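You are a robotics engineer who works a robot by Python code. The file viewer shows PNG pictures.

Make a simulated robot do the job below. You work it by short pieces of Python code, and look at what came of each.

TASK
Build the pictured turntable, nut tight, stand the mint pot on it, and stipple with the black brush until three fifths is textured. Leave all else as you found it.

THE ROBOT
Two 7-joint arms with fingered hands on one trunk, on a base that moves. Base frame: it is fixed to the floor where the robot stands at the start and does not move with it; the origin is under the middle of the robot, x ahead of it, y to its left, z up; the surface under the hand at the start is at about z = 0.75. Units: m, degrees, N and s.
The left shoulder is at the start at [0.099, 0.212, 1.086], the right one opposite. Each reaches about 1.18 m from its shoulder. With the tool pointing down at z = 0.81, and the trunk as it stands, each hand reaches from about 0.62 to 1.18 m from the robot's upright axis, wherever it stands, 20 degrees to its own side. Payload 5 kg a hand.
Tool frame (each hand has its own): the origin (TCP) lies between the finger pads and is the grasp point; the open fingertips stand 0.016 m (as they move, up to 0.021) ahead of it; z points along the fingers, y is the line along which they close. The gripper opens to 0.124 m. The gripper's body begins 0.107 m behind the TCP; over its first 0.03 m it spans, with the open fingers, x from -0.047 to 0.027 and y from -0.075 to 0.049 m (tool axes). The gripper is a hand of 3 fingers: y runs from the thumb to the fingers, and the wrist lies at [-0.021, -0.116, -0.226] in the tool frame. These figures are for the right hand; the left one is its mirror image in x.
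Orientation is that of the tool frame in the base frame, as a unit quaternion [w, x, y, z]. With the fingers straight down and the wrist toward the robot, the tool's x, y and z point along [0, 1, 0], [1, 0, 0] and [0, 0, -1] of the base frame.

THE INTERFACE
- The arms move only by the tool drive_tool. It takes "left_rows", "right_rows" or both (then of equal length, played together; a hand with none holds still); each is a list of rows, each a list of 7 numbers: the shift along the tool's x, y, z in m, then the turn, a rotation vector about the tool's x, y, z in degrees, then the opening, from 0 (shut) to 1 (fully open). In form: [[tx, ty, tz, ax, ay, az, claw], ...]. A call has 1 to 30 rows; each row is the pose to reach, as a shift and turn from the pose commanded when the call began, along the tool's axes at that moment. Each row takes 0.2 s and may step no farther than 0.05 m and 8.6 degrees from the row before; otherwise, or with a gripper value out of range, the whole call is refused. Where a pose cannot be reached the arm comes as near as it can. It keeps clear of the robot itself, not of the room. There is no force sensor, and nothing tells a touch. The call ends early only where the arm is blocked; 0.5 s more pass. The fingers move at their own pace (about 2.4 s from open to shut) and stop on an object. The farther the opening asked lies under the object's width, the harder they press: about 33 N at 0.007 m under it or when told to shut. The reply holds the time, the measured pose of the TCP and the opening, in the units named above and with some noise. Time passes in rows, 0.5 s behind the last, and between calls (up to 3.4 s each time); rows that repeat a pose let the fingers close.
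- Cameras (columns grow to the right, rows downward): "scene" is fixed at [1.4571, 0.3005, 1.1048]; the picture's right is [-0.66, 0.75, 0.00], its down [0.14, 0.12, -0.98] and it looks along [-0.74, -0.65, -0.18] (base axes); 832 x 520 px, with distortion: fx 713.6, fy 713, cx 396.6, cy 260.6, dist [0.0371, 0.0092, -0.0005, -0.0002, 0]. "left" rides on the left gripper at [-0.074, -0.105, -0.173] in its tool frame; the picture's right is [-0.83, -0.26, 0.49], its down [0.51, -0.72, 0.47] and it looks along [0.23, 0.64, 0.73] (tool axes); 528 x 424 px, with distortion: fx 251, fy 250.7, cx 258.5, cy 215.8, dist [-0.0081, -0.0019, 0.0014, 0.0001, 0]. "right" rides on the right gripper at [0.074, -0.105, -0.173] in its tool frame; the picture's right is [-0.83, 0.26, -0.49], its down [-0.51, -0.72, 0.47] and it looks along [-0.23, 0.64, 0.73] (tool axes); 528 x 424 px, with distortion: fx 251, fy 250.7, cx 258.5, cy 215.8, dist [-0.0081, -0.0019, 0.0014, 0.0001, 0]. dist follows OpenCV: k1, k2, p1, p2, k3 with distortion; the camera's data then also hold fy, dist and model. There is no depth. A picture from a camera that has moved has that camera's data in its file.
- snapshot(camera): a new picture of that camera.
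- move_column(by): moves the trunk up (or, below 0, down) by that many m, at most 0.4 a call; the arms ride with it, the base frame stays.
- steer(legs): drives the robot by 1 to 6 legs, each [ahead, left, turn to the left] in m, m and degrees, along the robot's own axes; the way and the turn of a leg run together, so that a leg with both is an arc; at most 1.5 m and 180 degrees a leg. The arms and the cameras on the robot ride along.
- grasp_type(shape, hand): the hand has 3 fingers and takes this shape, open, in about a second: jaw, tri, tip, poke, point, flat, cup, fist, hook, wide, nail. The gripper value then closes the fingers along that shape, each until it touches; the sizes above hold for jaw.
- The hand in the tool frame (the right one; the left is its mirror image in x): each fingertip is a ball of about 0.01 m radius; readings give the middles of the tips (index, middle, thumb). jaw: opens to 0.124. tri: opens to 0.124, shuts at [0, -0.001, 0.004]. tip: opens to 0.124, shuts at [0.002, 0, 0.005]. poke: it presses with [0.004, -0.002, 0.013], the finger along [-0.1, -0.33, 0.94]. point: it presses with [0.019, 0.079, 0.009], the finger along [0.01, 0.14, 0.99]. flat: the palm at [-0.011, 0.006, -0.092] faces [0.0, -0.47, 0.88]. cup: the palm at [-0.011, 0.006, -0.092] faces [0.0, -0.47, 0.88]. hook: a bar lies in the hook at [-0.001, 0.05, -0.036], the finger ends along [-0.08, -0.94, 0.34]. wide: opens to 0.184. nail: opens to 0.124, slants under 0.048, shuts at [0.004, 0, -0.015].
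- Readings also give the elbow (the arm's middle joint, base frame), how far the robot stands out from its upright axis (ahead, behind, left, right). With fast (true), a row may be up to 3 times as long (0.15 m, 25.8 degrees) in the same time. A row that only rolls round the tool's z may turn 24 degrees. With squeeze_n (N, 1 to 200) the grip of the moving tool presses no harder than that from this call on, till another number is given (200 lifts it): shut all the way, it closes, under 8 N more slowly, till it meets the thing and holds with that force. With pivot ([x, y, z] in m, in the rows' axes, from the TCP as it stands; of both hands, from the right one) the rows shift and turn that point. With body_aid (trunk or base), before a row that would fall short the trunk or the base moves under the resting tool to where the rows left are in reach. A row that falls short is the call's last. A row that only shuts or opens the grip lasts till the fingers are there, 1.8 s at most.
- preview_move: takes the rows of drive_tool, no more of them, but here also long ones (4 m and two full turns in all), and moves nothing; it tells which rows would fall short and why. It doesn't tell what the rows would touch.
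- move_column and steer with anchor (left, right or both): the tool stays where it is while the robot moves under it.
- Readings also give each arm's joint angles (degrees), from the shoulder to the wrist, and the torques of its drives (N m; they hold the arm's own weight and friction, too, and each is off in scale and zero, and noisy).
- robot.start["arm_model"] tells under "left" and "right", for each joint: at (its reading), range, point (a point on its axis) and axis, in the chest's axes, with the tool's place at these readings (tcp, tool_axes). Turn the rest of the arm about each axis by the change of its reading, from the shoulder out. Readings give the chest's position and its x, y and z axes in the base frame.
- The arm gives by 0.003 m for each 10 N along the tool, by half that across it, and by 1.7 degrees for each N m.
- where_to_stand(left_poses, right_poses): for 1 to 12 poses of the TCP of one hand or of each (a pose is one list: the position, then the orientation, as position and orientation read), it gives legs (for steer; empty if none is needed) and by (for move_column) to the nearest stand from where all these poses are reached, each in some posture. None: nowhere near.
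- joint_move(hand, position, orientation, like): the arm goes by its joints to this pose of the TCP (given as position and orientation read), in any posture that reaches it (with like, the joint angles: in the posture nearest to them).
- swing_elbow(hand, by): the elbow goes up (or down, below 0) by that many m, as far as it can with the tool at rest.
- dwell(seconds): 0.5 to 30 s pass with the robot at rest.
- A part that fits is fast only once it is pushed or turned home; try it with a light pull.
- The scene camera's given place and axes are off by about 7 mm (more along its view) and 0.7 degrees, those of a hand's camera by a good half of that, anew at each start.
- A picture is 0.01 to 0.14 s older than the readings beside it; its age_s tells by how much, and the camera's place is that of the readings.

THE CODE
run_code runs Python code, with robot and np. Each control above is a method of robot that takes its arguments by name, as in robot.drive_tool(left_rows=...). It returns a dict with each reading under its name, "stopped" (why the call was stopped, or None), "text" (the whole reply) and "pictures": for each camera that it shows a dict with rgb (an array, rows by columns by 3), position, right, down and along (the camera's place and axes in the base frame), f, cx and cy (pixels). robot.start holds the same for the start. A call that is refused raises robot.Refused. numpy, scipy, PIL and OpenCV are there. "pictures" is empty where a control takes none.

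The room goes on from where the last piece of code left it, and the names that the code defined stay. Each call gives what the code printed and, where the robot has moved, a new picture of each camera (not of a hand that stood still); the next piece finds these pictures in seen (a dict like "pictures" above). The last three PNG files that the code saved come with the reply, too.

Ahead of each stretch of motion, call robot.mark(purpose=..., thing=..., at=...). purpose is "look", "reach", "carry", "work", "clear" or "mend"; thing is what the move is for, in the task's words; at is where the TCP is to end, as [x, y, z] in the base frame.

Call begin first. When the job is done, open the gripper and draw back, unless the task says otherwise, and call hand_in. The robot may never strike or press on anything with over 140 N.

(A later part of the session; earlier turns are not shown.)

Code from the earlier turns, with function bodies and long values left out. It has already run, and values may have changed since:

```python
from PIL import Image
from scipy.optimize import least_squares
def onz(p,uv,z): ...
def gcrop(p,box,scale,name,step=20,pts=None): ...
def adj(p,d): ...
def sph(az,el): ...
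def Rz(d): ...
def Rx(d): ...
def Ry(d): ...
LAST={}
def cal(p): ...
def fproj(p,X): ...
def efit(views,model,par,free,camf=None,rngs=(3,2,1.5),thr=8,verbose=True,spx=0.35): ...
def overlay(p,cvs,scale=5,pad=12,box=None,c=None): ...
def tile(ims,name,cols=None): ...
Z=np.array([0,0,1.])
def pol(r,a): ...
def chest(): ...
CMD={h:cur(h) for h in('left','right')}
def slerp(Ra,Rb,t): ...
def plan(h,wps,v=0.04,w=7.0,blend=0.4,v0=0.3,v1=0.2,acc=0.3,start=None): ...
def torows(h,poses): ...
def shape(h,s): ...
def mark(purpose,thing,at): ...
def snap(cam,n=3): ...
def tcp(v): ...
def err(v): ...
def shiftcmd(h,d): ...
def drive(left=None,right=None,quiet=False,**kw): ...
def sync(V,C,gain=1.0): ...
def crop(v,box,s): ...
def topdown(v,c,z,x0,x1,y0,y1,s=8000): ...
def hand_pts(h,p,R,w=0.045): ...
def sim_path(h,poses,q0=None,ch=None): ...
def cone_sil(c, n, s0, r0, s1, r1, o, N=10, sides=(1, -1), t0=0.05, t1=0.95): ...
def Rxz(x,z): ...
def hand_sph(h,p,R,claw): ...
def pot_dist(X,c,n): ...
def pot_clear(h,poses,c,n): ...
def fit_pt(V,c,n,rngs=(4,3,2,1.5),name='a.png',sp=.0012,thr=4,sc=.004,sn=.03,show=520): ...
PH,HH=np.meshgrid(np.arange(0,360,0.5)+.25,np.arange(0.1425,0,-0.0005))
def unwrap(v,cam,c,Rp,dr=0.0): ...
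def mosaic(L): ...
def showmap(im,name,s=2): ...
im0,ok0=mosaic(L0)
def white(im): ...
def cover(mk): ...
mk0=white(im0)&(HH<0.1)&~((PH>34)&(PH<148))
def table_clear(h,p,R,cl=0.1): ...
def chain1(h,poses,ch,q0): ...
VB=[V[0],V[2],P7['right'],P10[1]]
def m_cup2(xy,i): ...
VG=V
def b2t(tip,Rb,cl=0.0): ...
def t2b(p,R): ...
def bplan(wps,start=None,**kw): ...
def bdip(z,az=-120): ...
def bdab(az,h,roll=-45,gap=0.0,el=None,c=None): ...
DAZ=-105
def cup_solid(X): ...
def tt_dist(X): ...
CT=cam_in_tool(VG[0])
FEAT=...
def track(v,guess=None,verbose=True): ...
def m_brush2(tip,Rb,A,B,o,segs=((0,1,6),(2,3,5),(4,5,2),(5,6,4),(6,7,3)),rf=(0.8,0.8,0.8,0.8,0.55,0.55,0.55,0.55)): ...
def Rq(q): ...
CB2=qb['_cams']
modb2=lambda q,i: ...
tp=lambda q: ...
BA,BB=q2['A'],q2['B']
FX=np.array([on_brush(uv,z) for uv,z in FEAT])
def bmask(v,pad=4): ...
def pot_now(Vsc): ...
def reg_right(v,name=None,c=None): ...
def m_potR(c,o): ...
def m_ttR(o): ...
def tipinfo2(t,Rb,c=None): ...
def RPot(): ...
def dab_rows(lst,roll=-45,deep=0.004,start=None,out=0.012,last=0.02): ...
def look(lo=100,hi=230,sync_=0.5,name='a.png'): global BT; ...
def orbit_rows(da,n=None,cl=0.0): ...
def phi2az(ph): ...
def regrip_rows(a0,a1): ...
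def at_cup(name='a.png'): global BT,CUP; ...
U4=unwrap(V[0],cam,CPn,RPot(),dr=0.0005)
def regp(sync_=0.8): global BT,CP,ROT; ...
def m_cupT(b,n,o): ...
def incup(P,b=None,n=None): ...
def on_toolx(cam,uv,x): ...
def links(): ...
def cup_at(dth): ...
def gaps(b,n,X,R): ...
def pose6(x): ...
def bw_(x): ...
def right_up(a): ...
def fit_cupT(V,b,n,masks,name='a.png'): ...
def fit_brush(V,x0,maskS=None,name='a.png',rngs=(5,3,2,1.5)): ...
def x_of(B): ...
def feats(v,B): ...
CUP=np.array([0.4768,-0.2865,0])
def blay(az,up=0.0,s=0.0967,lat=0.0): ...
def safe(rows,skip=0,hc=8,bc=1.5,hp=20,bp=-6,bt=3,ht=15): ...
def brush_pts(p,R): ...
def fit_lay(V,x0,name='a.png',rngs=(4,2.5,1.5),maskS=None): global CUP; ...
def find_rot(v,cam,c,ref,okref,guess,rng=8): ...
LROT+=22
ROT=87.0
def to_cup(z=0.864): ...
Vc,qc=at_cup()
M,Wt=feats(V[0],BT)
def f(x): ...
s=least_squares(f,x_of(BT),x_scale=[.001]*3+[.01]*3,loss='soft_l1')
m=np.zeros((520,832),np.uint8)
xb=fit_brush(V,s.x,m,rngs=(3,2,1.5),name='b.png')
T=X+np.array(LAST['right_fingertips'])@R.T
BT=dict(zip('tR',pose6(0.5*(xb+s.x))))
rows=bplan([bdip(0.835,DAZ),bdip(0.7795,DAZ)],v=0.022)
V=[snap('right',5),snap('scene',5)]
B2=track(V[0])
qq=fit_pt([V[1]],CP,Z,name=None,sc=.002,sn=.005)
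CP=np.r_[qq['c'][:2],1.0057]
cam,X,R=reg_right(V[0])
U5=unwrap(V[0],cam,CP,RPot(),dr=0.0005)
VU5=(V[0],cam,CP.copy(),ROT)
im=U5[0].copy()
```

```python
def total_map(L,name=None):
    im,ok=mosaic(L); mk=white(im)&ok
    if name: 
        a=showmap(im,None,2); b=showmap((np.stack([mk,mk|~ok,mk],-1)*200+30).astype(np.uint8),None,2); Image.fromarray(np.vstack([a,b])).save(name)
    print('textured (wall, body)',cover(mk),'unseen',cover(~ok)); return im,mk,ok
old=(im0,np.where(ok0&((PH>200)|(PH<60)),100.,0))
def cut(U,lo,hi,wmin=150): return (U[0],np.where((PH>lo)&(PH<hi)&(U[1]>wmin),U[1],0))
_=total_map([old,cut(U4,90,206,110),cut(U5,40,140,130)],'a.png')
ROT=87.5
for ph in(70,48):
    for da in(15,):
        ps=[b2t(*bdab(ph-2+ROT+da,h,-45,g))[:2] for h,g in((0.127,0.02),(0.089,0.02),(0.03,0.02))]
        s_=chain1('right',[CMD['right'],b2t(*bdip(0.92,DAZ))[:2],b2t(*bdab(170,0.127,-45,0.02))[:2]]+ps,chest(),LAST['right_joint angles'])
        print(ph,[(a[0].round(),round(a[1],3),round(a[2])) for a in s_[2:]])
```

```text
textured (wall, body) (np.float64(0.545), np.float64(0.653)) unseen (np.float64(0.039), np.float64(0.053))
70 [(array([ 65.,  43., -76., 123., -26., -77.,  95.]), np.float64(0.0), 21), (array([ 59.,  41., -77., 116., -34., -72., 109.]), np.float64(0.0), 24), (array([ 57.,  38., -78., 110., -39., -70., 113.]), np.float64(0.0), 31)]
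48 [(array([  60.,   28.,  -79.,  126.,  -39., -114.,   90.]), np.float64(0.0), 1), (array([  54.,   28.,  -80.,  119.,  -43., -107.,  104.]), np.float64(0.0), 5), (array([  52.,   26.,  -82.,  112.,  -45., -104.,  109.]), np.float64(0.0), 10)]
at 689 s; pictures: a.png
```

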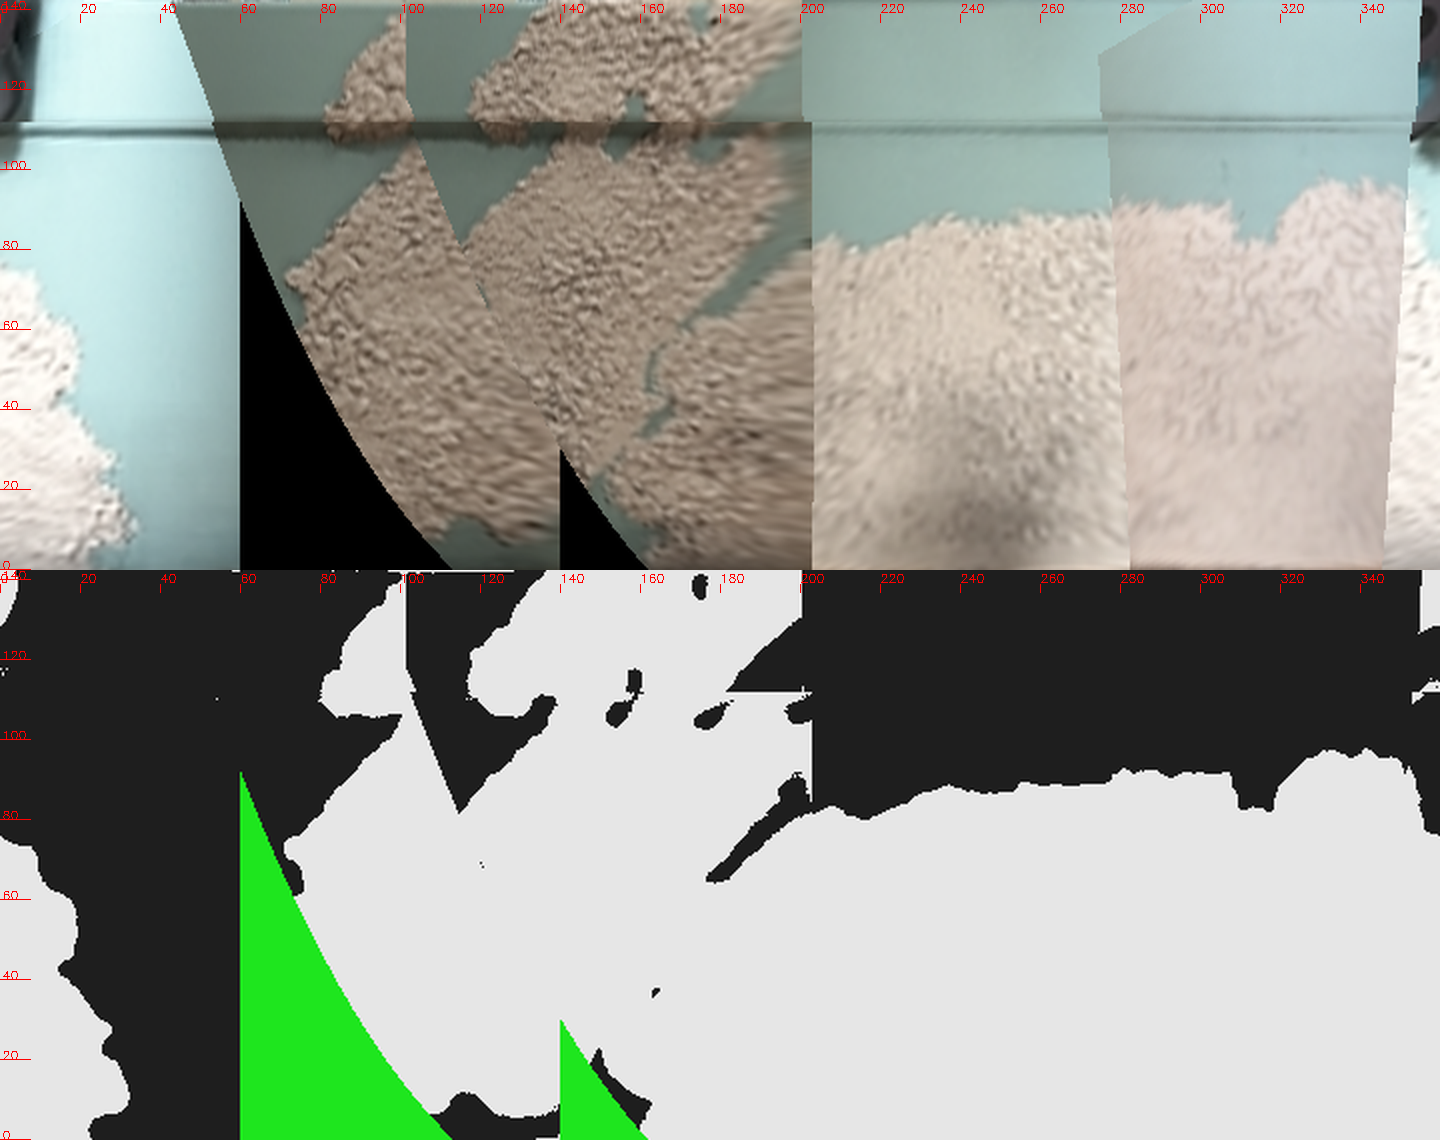

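```python
BT=dict(zip('tR',pose6(0.5*(x_of(B2)+x_of(BT))))); AX=np.array([0.8236,-0.2450,0])
L=regrip_rows(LROT,-22); pe,Re,_=L[-1]; L+=[(pe,Re,c) for c in(0.18,0.10,0.0,0.0)]
n=4; s_=np.linspace(0,1,n+1)[1:]; s_=0.6*s_+0.4*(3*s_*s_-2*s_**3); L+=[(AX+Rz(21*k)@(pe-AX),Rz(21*k)@Re,0.0) for k in s_]
print(len(L),(pot_clear('left',L[:-8],CP,Z)*1000).round()); tl=robot.preview_move(left_rows=torows('left',L))['text']; assert 'every row' in tl,tl
CPo=CP.copy(); CP=np.r_[(AX+Rz(21)@(0.7*(CP-AX)))[:2],1.0057]
def to_pot(tgt):
    a=bdip(0.92,DAZ); R1=tgt[1]; pre=tgt[0]-R1[:,0]*0.03
    mid=(np.array([0.595,-0.265,0.5*(0.92+pre[2])+0.006]),slerp(a[1],R1,0.5))
    return bplan([a,mid,(pre,R1),tgt],v=0.026,w=7.5,blend=0.3)
rows=to_pot(bdab(71-2+ROT+21,0.127,-45,0.018)); safe(rows,bc=1.5,bp=10,hc=25)
mark('work','mint pot',rows[-1][0])
drive(right=rows,left=L); ROT+=21; LROT=-1
v,cam,vs,qq=regp(); print(LAST['right_fingertips'],LAST['right_width'],LAST['left_fingertips'])
```

```text
18 [-6. -1.  3.  4.  5.  6.  7.  8.  9.  9.]
22 {'hand-cup': 56.0, 'brush-cup': 3.0, 'hand-pot': 169.0, 'brush-pot': 17.0, 'brush-tt': 109.0, 'hand-table': 115.0}
t=694.3 left at [ 0.9035 -0.2476  0.9904] err mm [ 0.7  0.9 -0.3] deg [-0.  -0.1 -0. ] w 0.0043 q [ 98.  55. -87.  81. -52.  66. 105.] el [1.24 0.12 1.26]
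t=694.3 right at [ 0.5503 -0.2284  0.98  ] err mm [-2.2 -0.6 -0.3] deg [-0.1 -0.2 -0.4] w 0.0 q [ 70.  46. -78. 119. -22. -65.  98.] el [0.13 0.22 1.09]
fit: [('scene', 162, 192, 0.34)]
rim centre [ 0.8282 -0.2449  1.0059] tilt deg [0.09 0.13] axis [ 0.8248 -0.2454] foot-seat mm [3.1 0.2 3.6]
brush in hand: shift mm [-2.   0.2 -0.8] turn deg [ 6.7 -5.7 -2.1] tip [171.9 -14.3  17.3] res px 0.07 n 4
fit: [('right', 35, 254, 0.13)]
tip az [164.1 173.3 182.6] h [110.7 123.8 136.8] gap [27.7 19.4 18.5] axis az/el 359.4 2.2
true-cmd [ 2.4 -1.9  0.4]
rot 108.5 (0.0195, 105.0)
[[0.0123, 0.0082, 0.0054], [-0.0124, 0.0069, 0.0049], [0.0003, -0.0066, 0.0044]] 0.0 [[-0.0125, 0.0087, 0.0051], [0.0114, 0.0092, 0.0035], [-0.001, -0.0095, 0.002]]
at 694 s; pictures: scene, right, left
```

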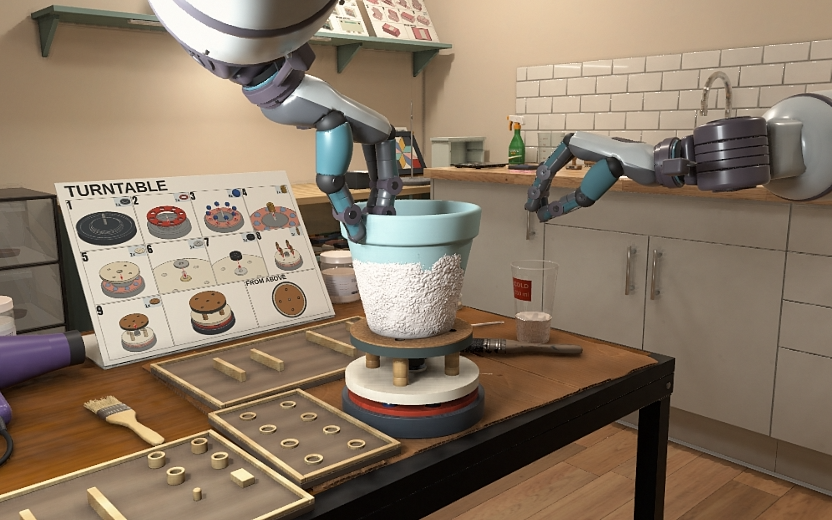

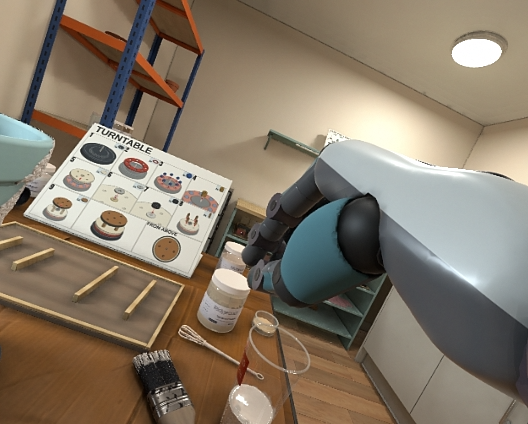

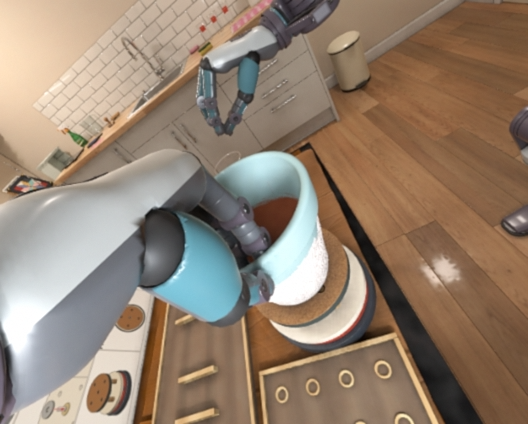

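```python
V=[snap('right',5),snap('scene',6),snap('left',4)]
gcrop(V[1],(455,300,615,385),9,'a.png',step=10)
gcrop(V[0],(90,310,320,424),6,'b.png',step=10)
```

```text
at 694 s; pictures: a.png, b.png
```

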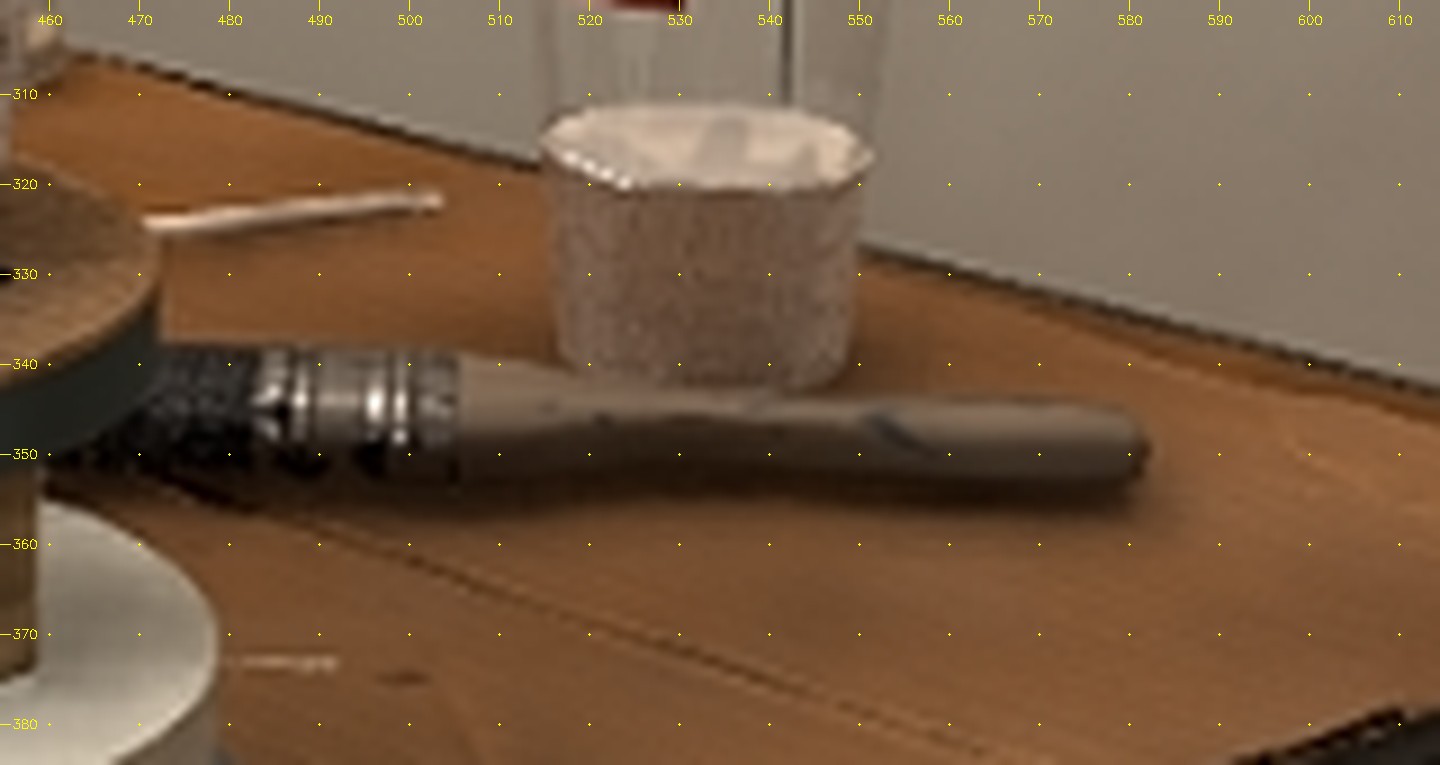

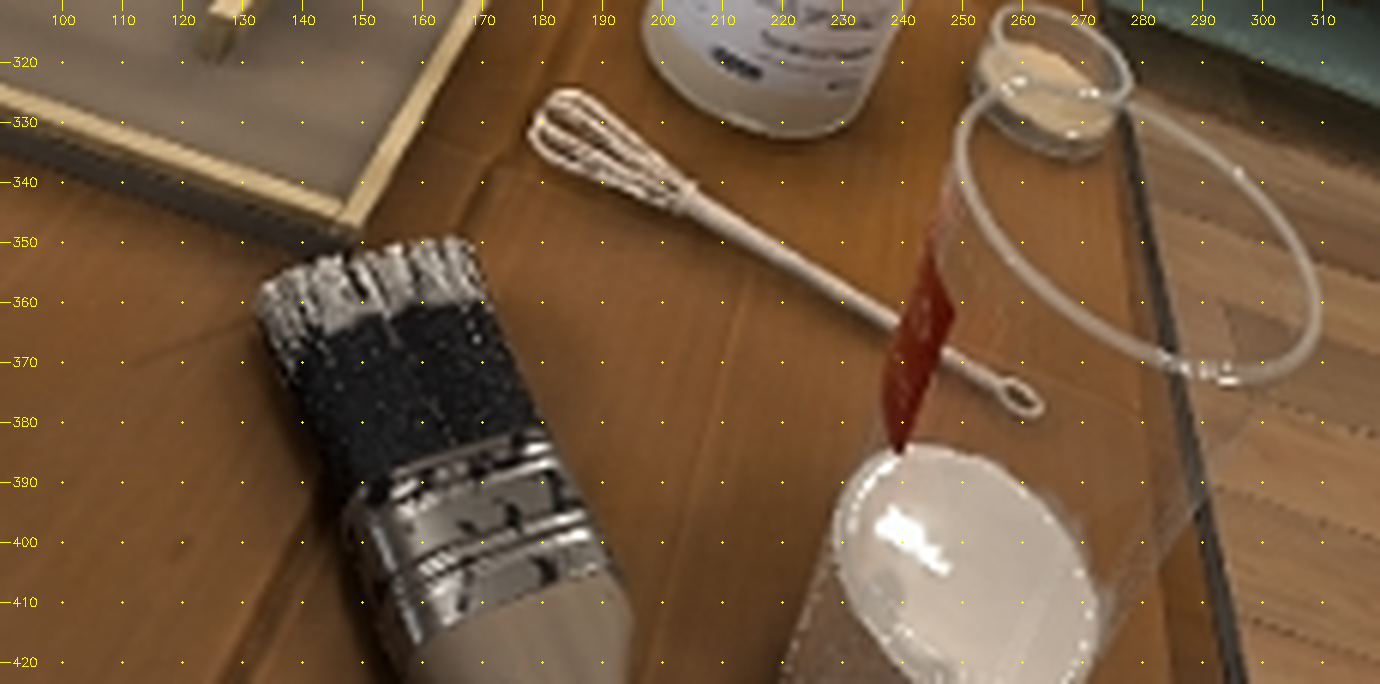

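```python
cr=cal(V[0]); cs=cal(V[1]); ZT=0.7545
tp_=onz(cr,(150,354),ZT+0.013); he=onz(cs,(582,350.3),ZT+0.008); print(tp_,he,np.linalg.norm(tp_-he),np.degrees(np.arctan2(*(tp_-he)[[1,0]])))
az0=np.degrees(np.arctan2(*(tp_-he)[[1,0]])); g0=he+pol(0.037,az0); g0[2]=ZT+0.008
V[0]['mask']=None; m=np.zeros((520,832),np.uint8); m[:,:474]=1; V[1]['mask']=m; Cc=[cr,cs]
qd=efit(V[:2],lambda q,i:m_brush2(tp(q),Rq(q),BA,BB,Cc[i]['position'])+m_cup2(q['xy'],0)[1:],dict(g=g0,ae=[az0,0],ae2=[0.],xy=CUP[:2],dv=np.zeros((2,6))),dict(g=[.004,.004,.001],ae=[2,.7],ae2=1,xy=.002,dv=[[.0015]*3+[.001]*3,[.0003]*6]),camf=lambda q,i:adj(Cc[i],q['dv'][i]),rngs=(5,3,2,1.5),thr=5)
print(qd['g'],qd['ae'],qd['ae2'],qd['xy'],tp(qd))
tile([overlay(v,m_brush2(tp(qd),Rq(qd),BA,BB,c['position'])+[('l',tp(qd)+Rq(qd)[:,1]*.0235,tp(qd)-Rq(qd)[:,1]*.0235,0.0,6),('s',tp(qd)-Rq(qd)[:,0]*0.198,0.007,10)],700,pad=15,c=c) for v,c in zip(V[:2],qd['_cams'])],'a.png')
Image.fromarray(topdown(VB[0],CB2[0],0.7525,0.36,0.60,-0.36,-0.04,3000)).save('b.png')
```

```text
[ 0.6087 -0.3524  0.7675] [ 0.5018 -0.1845  0.7625] 0.19904427017582518 -57.507750465227346
fit: [('right', 81, 134, 0.35), ('scene', 100, 134, 0.39)]
[ 0.5249 -0.2146  0.7602] [-58.1666  -0.1636] [0.0941] [ 0.4793 -0.2837] [ 0.6135 -0.3573  0.7597]
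at 694 s; pictures: a.png, b.png
```

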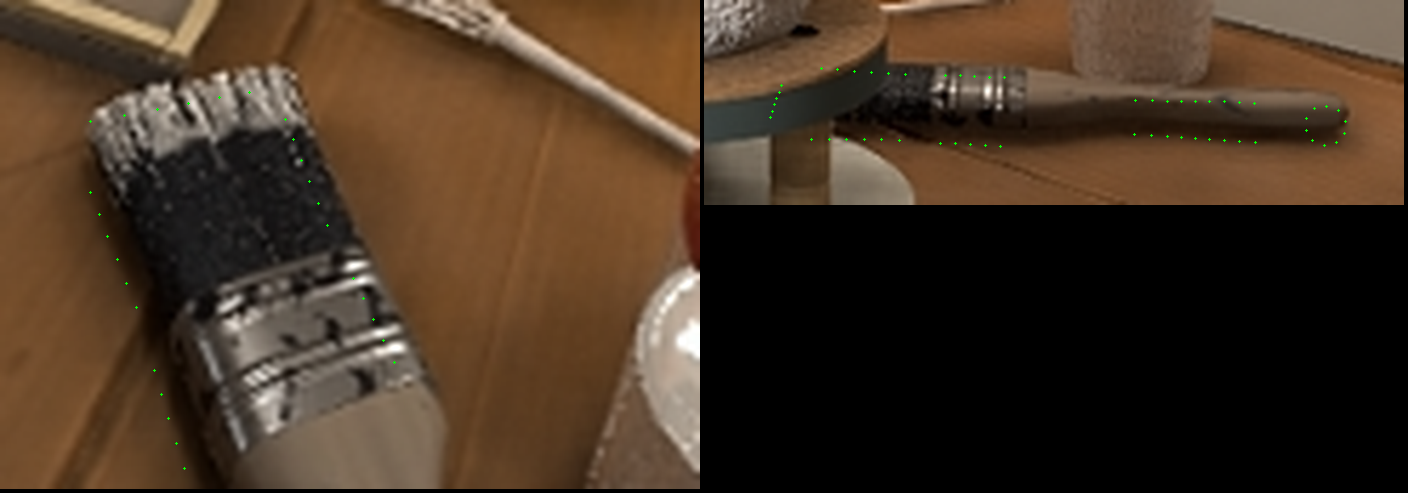

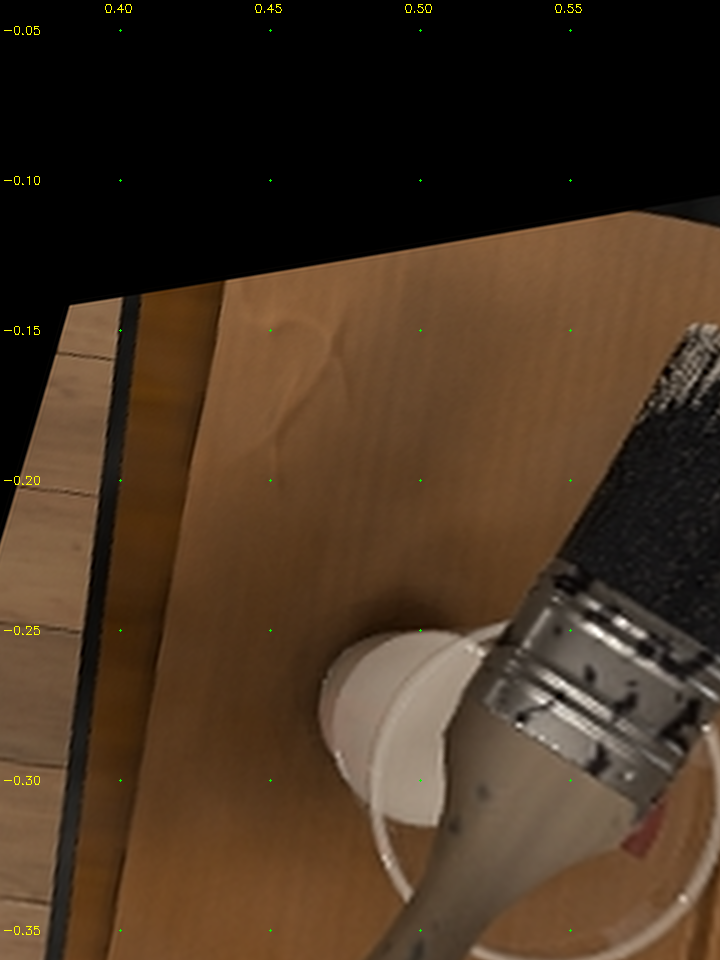

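```python
tile([crop(VU5[0],(200,0,320,70),7),crop(V[2],(250,220,390,350),4)],'a.png')
pts=[(1,(483.5,345)),(1,(505.5,346))]
print([onz(cs,uv,ZT+0.012) for _,uv in pts],onz(cr,(164,387.5),ZT+0.0155),onz(cr,(176,410),ZT+0.0155))
Image.fromarray(topdown(V[0],cr,ZT+0.012,0.44,0.68,-0.40,-0.22,4000)).save('b.png')
Image.fromarray(topdown(V[1],cs,ZT+0.008,0.40,0.68,-0.40,-0.12,3000)).save('c.png')
```

```text
[array([ 0.5868, -0.3048,  0.7665]), array([ 0.5692, -0.2765,  0.7665])] [ 0.5797 -0.3034  0.77  ] [ 0.5606 -0.2783  0.77  ]
at 694 s; pictures: a.png, b.png, c.png
```

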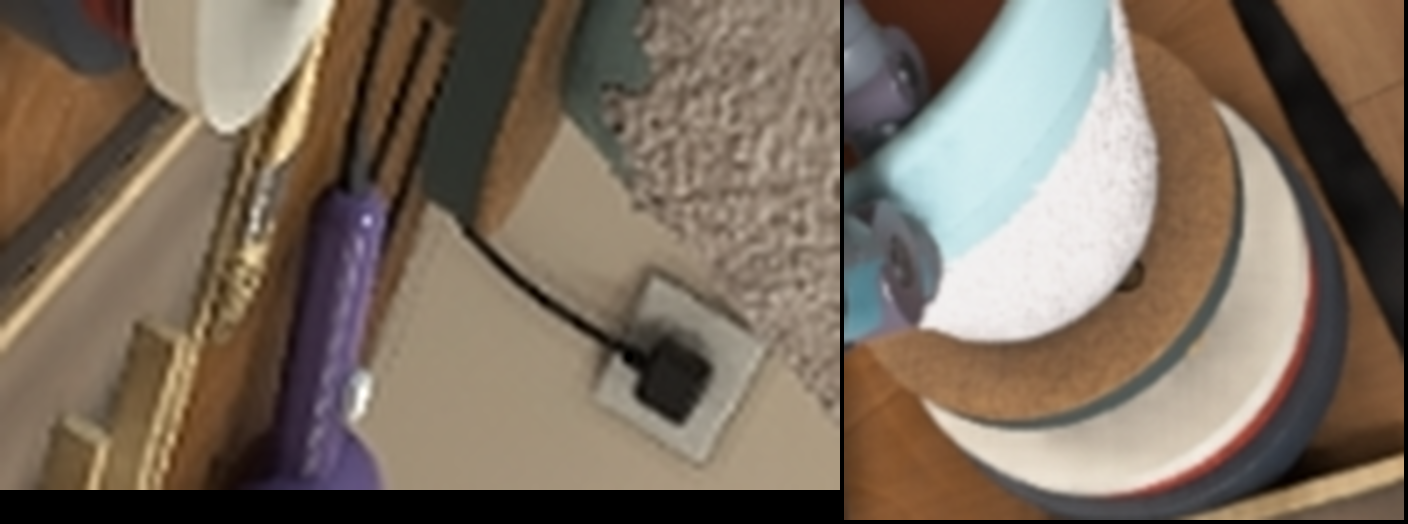

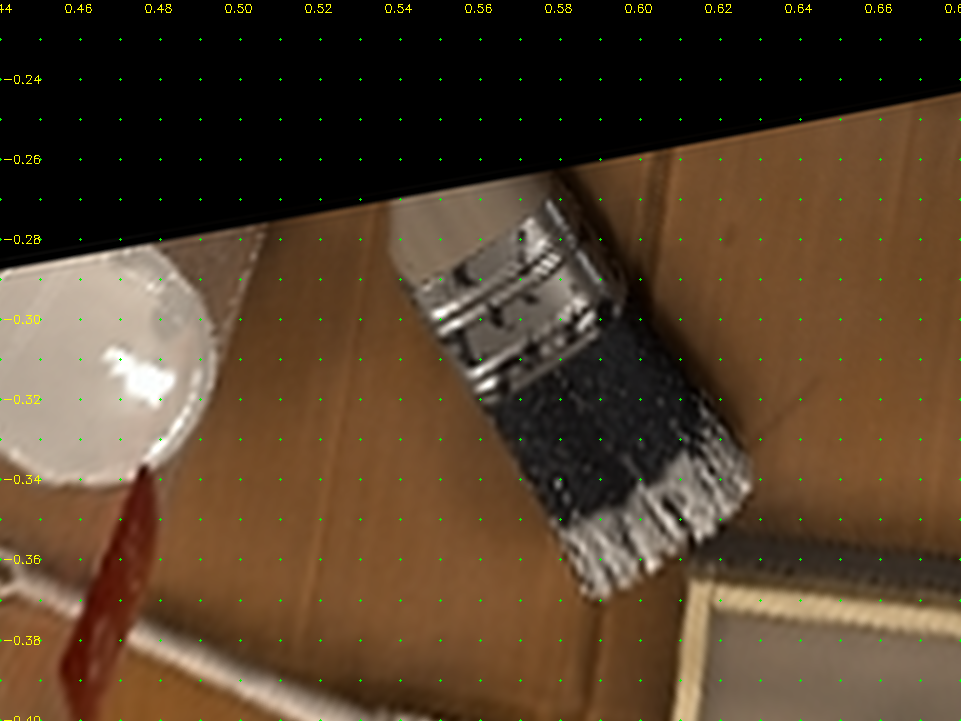

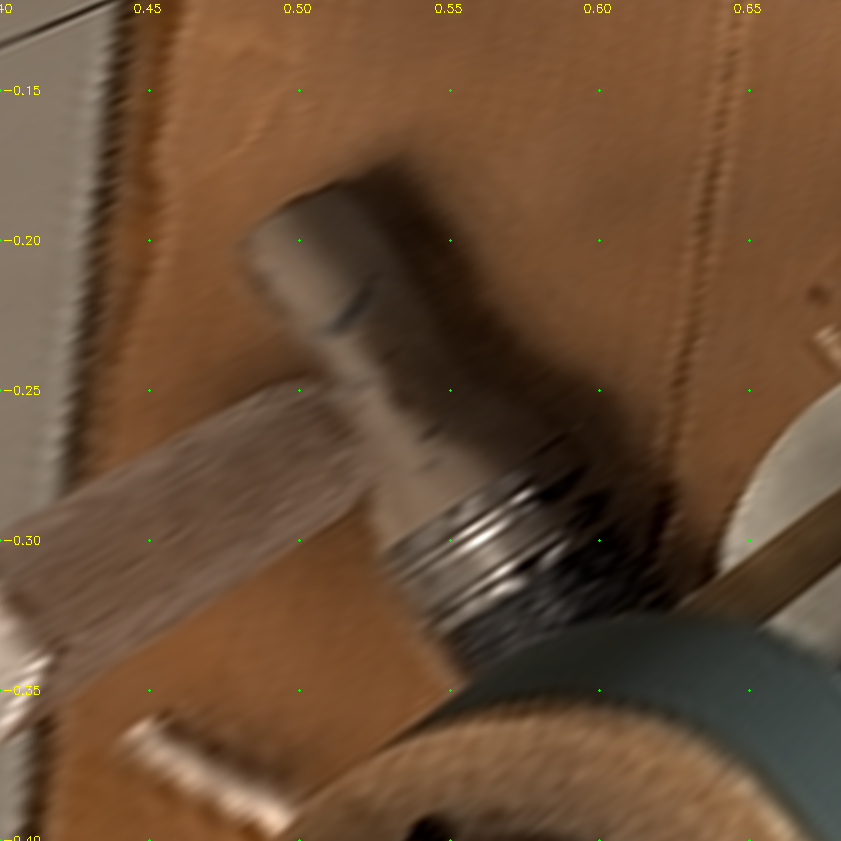

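```python
CUP=np.array([0.4797,-0.2853,0])
BD=dict(tip=np.array([0.608,-0.356,ZT+0.008]),az=-58.0)
def nail_pose(tip,az,s=0.184,up=0.0,pitch=12,pinch=np.array([0.004,0,-0.012])):
    R=Rxz(pol(1,az),-Z)@Ry(pitch); return (tip-pol(s,az)+Z*up-R@pinch,R)
hp=nail_pose(BD['tip'],BD['az'],s=0.21,up=0.05); print(hp[0],hp[1].round(2),hand_pts('right',*hp))
def hclear(rows,name='right'):
    o=[]
    for p,R,cl in rows:
        X,r=hand_sph('right',p,R,cl); o.append([(cup_solid(X)-r).min(),(pot_dist(X,CP,Z)-r).min(),(tt_dist(X)-r).min(),table_clear('right',p,R,cl)])
    return (np.array(o).T*1000).round()
p,R=CMD['right']
rows=plan('right',[(np.array([0.52,-0.155,0.93]),slerp(R,hp[1],0.7),0.45),(hp[0],hp[1],0.24)],v=0.035,w=7,start=(p,R,1.0)); print(hclear(rows))
for k,(q_,e_,m_,pts) in enumerate(sim_path('right',rows)):
    if k%3==0 or k==len(rows)-1: print(rows[k][0].round(3),q_.round(),round(e_,4),round(m_),pts[3].round(2),pts[5].round(2))
g=nail_pose(BD['tip'],BD['az']); e_=nail_pose(np.array([0.543,-0.166,ZT+0.008]),-5)
for a in chain1('right',[hp,g,nail_pose(BD['tip']+pol(0.06,122),-50),e_],chest(),q_): print(a[0].round(),round(a[1],4),round(a[2]),a[3][3].round(2),a[3][5].round(2))
print(hclear([g+(0.24,)]))
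```

```text
[ 0.496  -0.1767  0.7999] [[ 0.52 -0.85  0.11]
 [-0.83 -0.53 -0.18]
 [ 0.21  0.   -0.98]] {'cam': array([ 0.604, -0.152,  0.985]), 'wrist': array([ 0.559, -0.058,  1.017]), 'palm1': array([ 0.417, -0.143,  0.908]), 'palm2': array([ 0.522, -0.077,  0.908]), 'knuck': array([ 0.418, -0.165,  0.861]), 'mid': array([ 0.454, -0.166,  0.824])}
[[ 99. 103. 107.  92.  81.  74.  70.  57.  44.  39.  40.  40.  40.]
 [183. 188. 185. 182. 179. 176. 172. 162. 148. 137. 134. 134. 135.]
 [196. 197. 200. 203. 207. 212. 217. 219. 217. 210. 193. 184. 181.]
 [162. 162. 161. 160. 159. 157. 152. 136. 107.  76.  51.  34.  27.]]
[ 0.553 -0.226  0.978] [ 70.  45. -78. 119. -21. -67.  97.] 0.0 25 [0.13 0.21 1.09] [0.52 0.01 1.06]
[ 0.54  -0.198  0.959] [ 68.  43. -74. 122. -11. -82.  99.] 0.0 22 [0.15 0.21 1.08] [0.55 0.02 1.08]
[ 0.524 -0.166  0.934] [ 65.  39. -69. 122.   1. -98. 104.] 0.0 17 [0.17 0.2  1.05] [0.57 0.02 1.1 ]
[ 0.505 -0.168  0.849] [  60.   36.  -64.  112.    8. -100.  111.] 0.0 15 [0.19 0.21 1.02] [ 0.57 -0.03  1.05]
[ 0.496 -0.177  0.8  ] [ 59.  34. -63. 105.  11. -99. 113.] 0.0 16 [0.21 0.21 1.  ] [ 0.56 -0.06  1.02]
[ 58.  30. -65.  97.   9. -93. 114.] 0.0 19 [0.24 0.21 0.99] [ 0.57 -0.08  0.97]
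[ 56.  40. -65. 105.  10. -86. 109.] 0.0 25 [0.17 0.25 1.01] [ 0.5  -0.04  0.97]
[ 62.  59. -73. 102.  33. -40.  66.] 0.0 36 [0.06 0.31 1.12] [ 0.3  -0.03  0.97]
[[ 22.]
 [122.]
 [136.]
 [-10.]]
at 694 s; pictures: none, as the robot has not moved
```

```python
mark('mend','black brush',g[0])
robot.drive_tool  # rows were checked above
shape('right','nail')
assert hclear(rows).min()>20; t=robot.preview_move(right_rows=torows('right',rows))['text']; assert 'every row' in t,t
drive(right=rows,squeeze_n=20)
V=[snap('right',5),snap('scene',6)]; err(V[0]); print(LAST['right_fingertips'])
Rb0=Rxz(pol(1,BD['az']),-Z)
tile([overlay(v,m_brush2(BD['tip'],Rb0,BA,BB,cal(v)['position'])+m_cup2(CUP,0)[1:]+[('s',BD['tip']-Rb0[:,0]*0.198,0.007,10)],780,pad=25) for v in V],'a.png')
```

```text
right nail 0.1162 [[0.0029, 0.0672, 0.0048], [-0.014, -0.0042, -0.0558], [-0.0005, -0.063, 0.0053]]
t=698.4 right at [ 0.4941 -0.1762  0.7998] err mm [-1.9  0.5 -0.1] deg [-0.1 -0.   0.1] w 0.0312 q [ 59.  34. -63. 105.  11. -98. 113.] el [0.21 0.21 1.01]
right tcp [ 0.4928 -0.1761  0.8003] - cmd mm [-3.1  0.6  0.4] deg [-0.06 -0.01  0.04]
[[0.0052, 0.0218, -0.0153], [-0.0128, -0.0037, -0.058], [0.0034, -0.0262, -0.017]]
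at 698 s; pictures: scene, right, a.png
```

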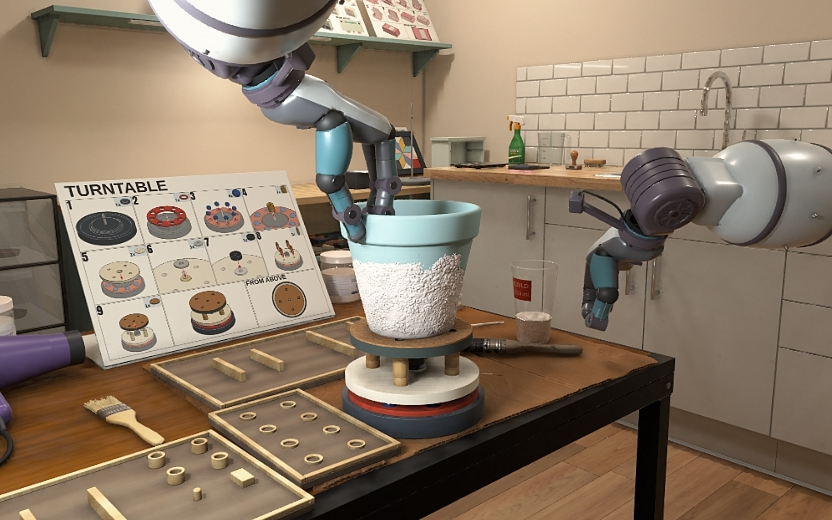

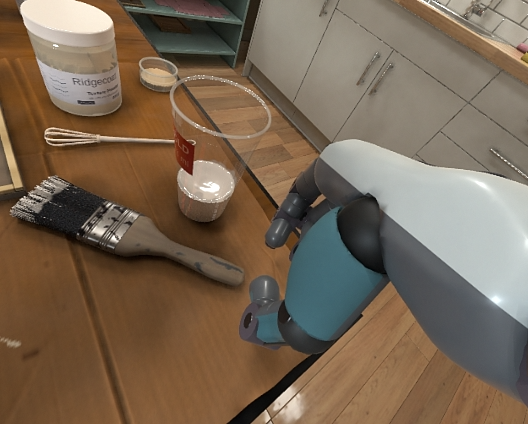

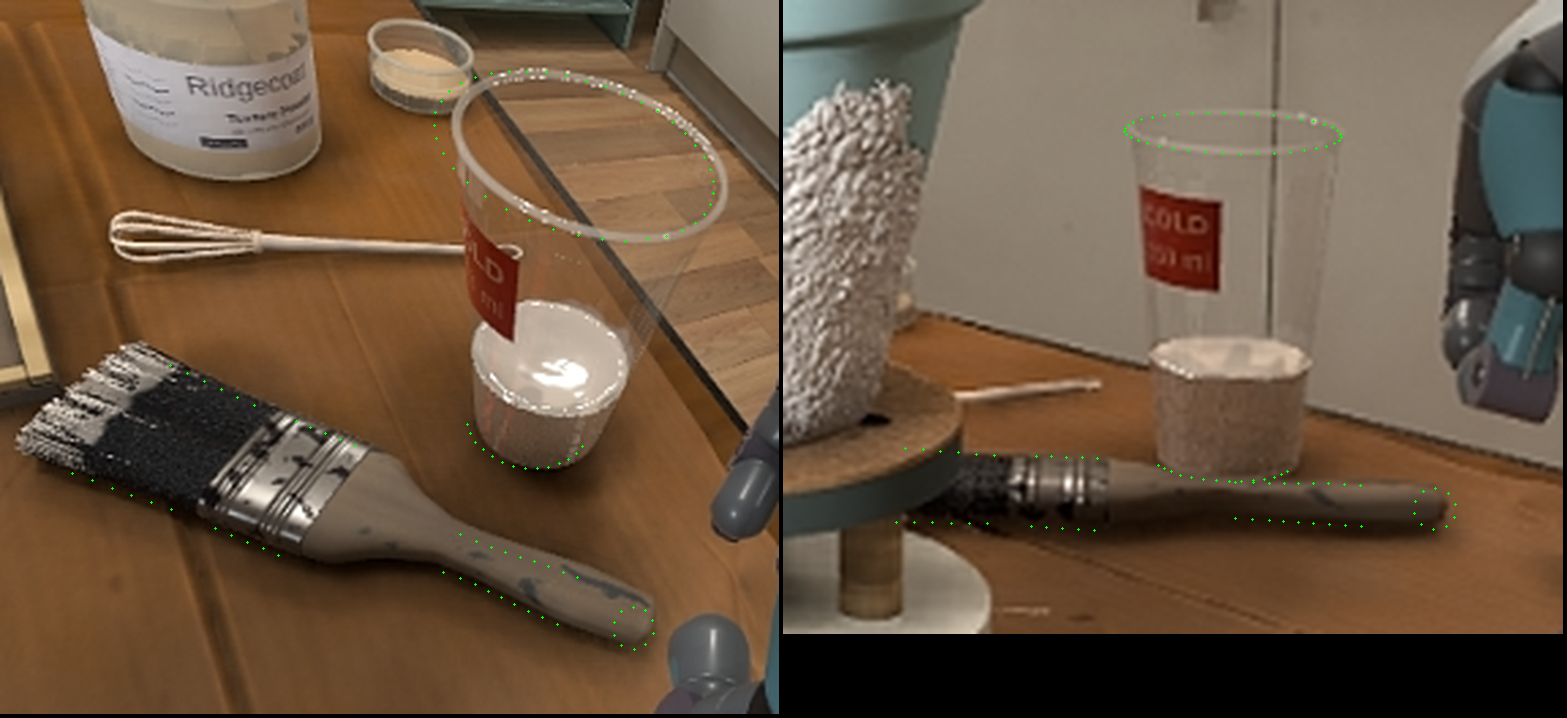

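```python
gcrop(V[0],(60,180,290,320),6.5,'a.png',step=10)
gcrop(VG[0],(100,165,290,300),6.5,'b.png',step=10,pts=[uv for uv,_ in FEAT])
```

```text
at 698 s; pictures: a.png, b.png
```

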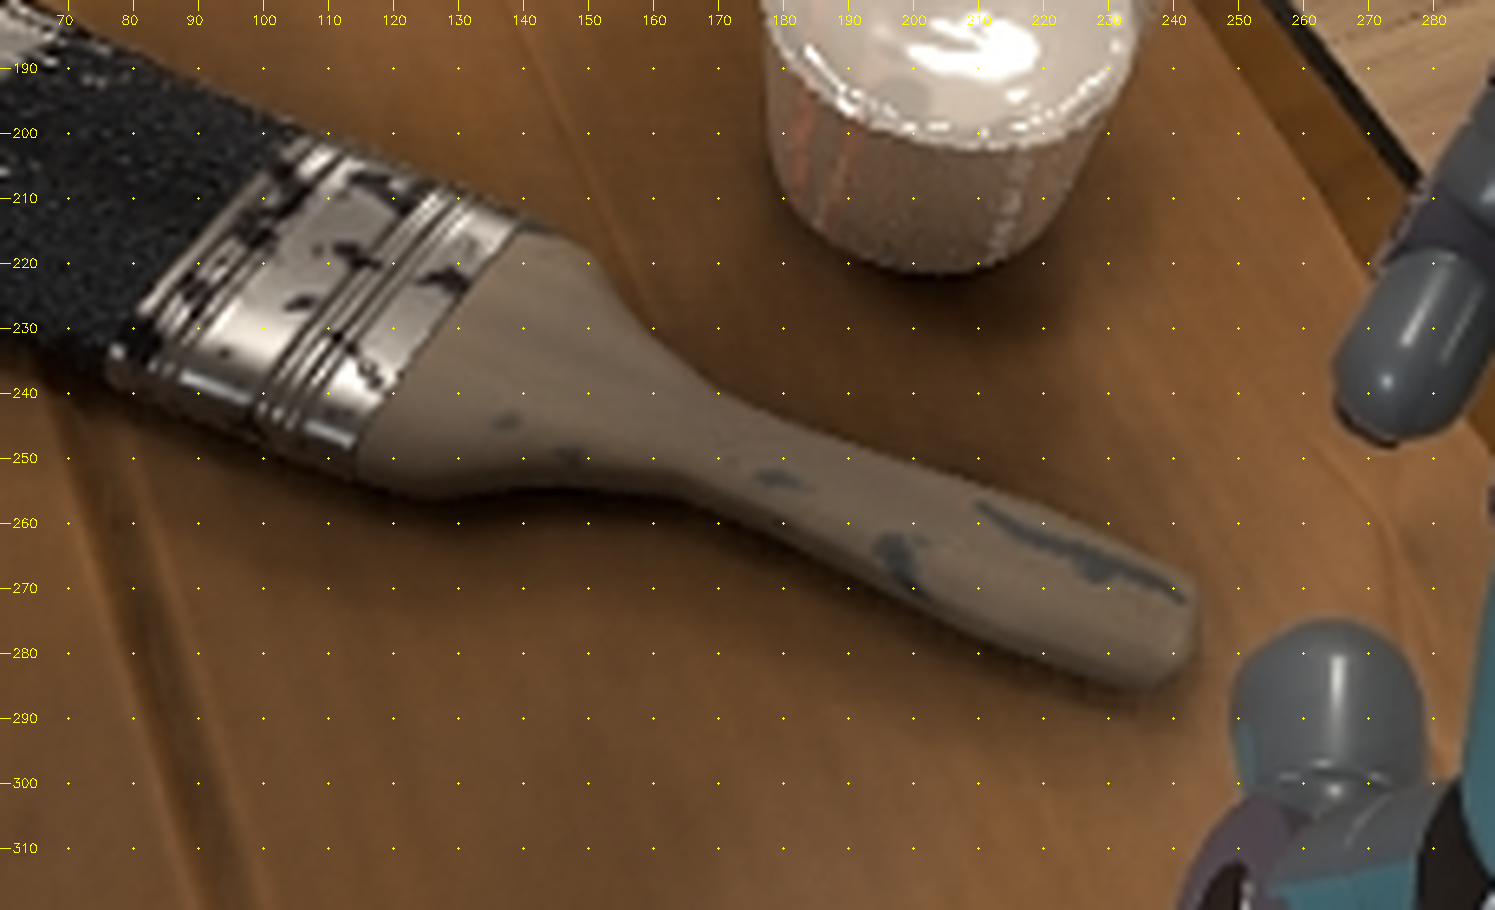

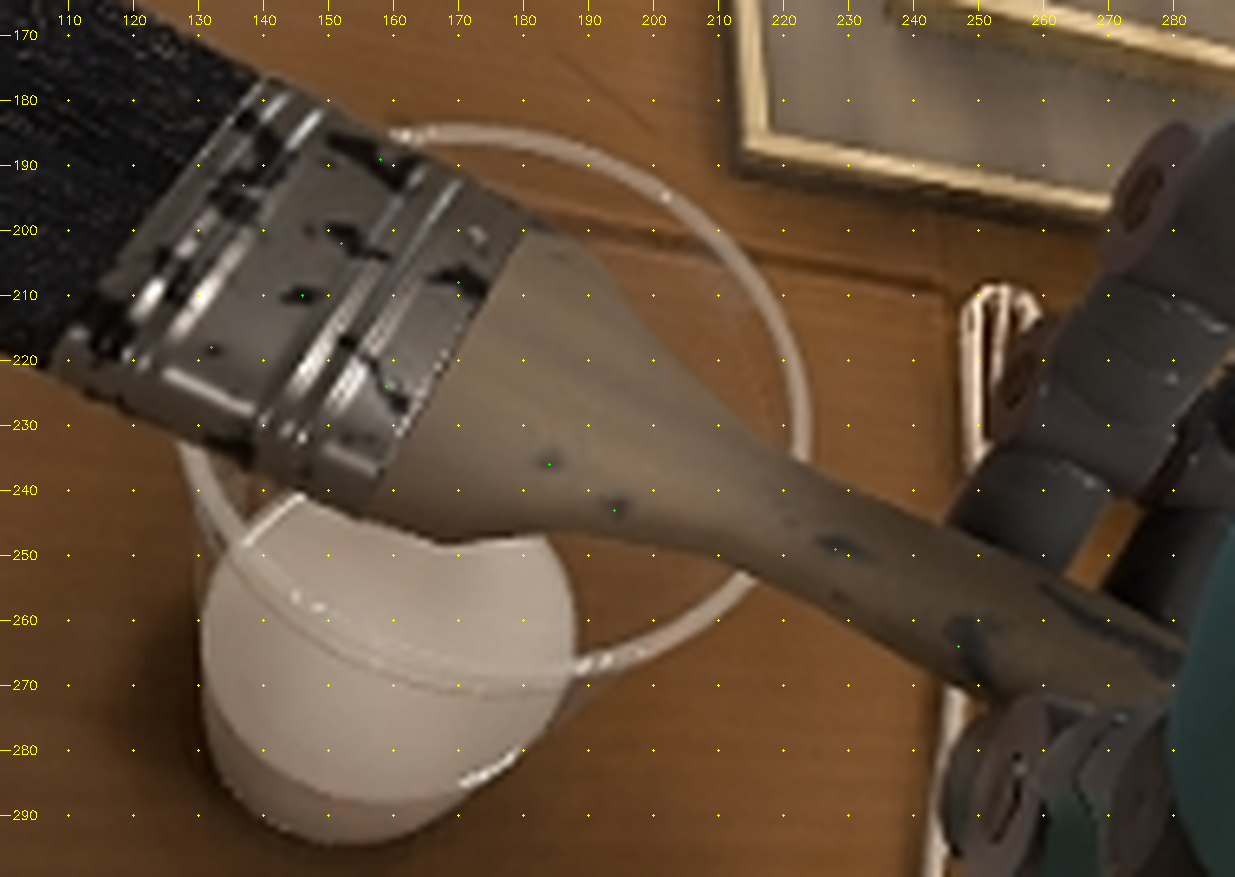

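```python
V[0]['mask']=None; C=[cal(v) for v in V]
def cupm(xy,o): return m_cup2(xy,0)[1:]+cone_sil(np.r_[xy,0.7545],Z,0,0.0255,0.036,0.029,o,5)
qr=efit(V,lambda q,i:cupm(q['xy'],C[i]['position']),dict(xy=CUP[:2],dv=np.zeros((2,6))),dict(xy=.001,dv=[[.002]*3+[.001]*3,[.0003]*6]),camf=lambda q,i:adj(C[i],q['dv'][i]),rngs=(7,5,3,2,1.5),thr=5)
print(qr['xy']); sync(V[:1],qr['_cams'][:1],0); c0_=qr['_cams'][0]
ii=[1,2,3,6,7,8,9,10]; UV=np.array([(113.3,219),(106,226.3),(128.3,222.3),(94,233.7),(137.7,244.3),(147,250),(179,253),(196.5,266)])
def bp(x): return x[:3],Rxz(sph(x[3],x[4]),-Z)@Rx(x[5])
def f(x):
    t,R=bp(x); return np.r_[(fproj(c0_,t+FX[ii]@R.T)-UV).ravel()/0.5,((t-R[:,0]*0.075)[2]-ZT-0.008)/0.001,x[4]/1.0,x[5]/1.5]
s=least_squares(f,np.r_[BD['tip'],-58,0,0],x_scale=[.001]*3+[1]*3); print(s.x,(s.fun*0.5).round(1))
t,Rb=bp(s.x); print('grip point',t-Rb[:,0]*0.184)
tile([overlay(v,m_brush2(t,Rb,BA,BB,c['position'])+cupm(qr['xy'],c['position'])+[('s',t-Rb[:,0]*0.196,0.007,10)],780,pad=15,c=c) for v,c in zip(V,qr['_cams'])],'a.png')
```

```text
fit: [('right', 74, 74, 0.3), ('scene', 62, 74, 0.42)]
[ 0.4788 -0.2843]
right true-cmd [-1.2 -1.5 -1.3] [-0.05 -0.03  0.04]
[  0.6077  -0.3581   0.7613 -58.1244  -0.1772  -1.2864] [-0.6  0.2  0.6 -0.4 -0.5  0.5 -0.1 -0.8  0.1  0.3 -0.3 -0.1 -0.1  0.5  1.  -0.2 -0.5 -0.1 -0.4]
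grip point [ 0.5105 -0.2019  0.7618]
at 698 s; pictures: a.png
```

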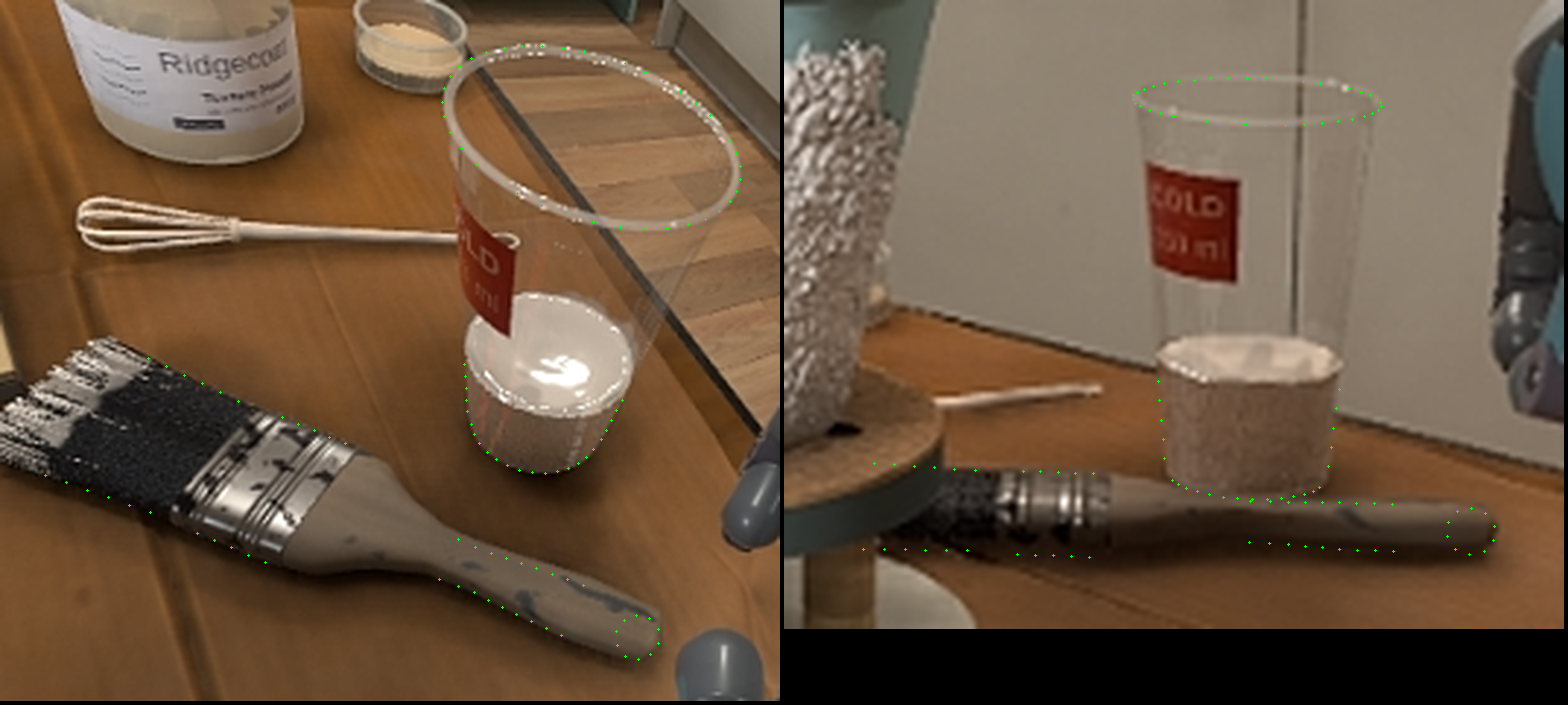

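```python
sync(V[:1],qr['_cams'][:1],0.9); CUP=np.r_[qr['xy'],0]
BD=dict(tip=np.array([t[0],t[1],ZT+0.0100]),az=s.x[3]); PN=np.array([0.0043,-0.002,-0.016])
g=nail_pose(BD['tip'],BD['az'],s=0.183,pinch=PN); g1=nail_pose(BD['tip'],BD['az'],s=0.186,up=0.012,pinch=PN)
rows=plan('right',[g1,g],v=0.014); c=hclear(rows); print(c); assert c[:3].min()>12
drive(right=rows); print(LAST['right_joint torques'])
V=[snap('right',4),snap('scene',5)]; err(V[0]); print(LAST['right_fingertips'])
tile([crop(V[0],(150,150,340,330),4),crop(V[1],(490,240,640,380),5)],'a.png')
```

```text
right true-cmd [-1.2 -1.5 -1.3] [-0.05 -0.03  0.04]
[[ 36.  33.  28.  22.  18.  17.  17.]
 [134. 132. 127. 123. 121. 122. 122.]
 [177. 170. 160. 149. 141. 137. 135.]
 [ 22.  16.   5.  -6. -10. -10. -10.]]
t=700.3 right at [ 0.5082 -0.2027  0.7491] err mm [-0.7  0.3  1.1] deg [-0.1 -0.   0.2] w 0.0297 q [ 58.  30. -65.  97.   9. -93. 114.] el [0.24 0.21 0.99]
[35.41, 4.96, 13.08, 8.77, -1.31, 0.15, 0.09]
right tcp [ 0.5072 -0.2021  0.7497] - cmd mm [-1.7  0.9  1.8] deg [-0.13  0.    0.26]
[[0.0042, 0.0246, -0.015], [-0.0131, -0.0038, -0.0573], [0.003, -0.0254, -0.0163]]
at 700 s; pictures: scene, right, a.png
```

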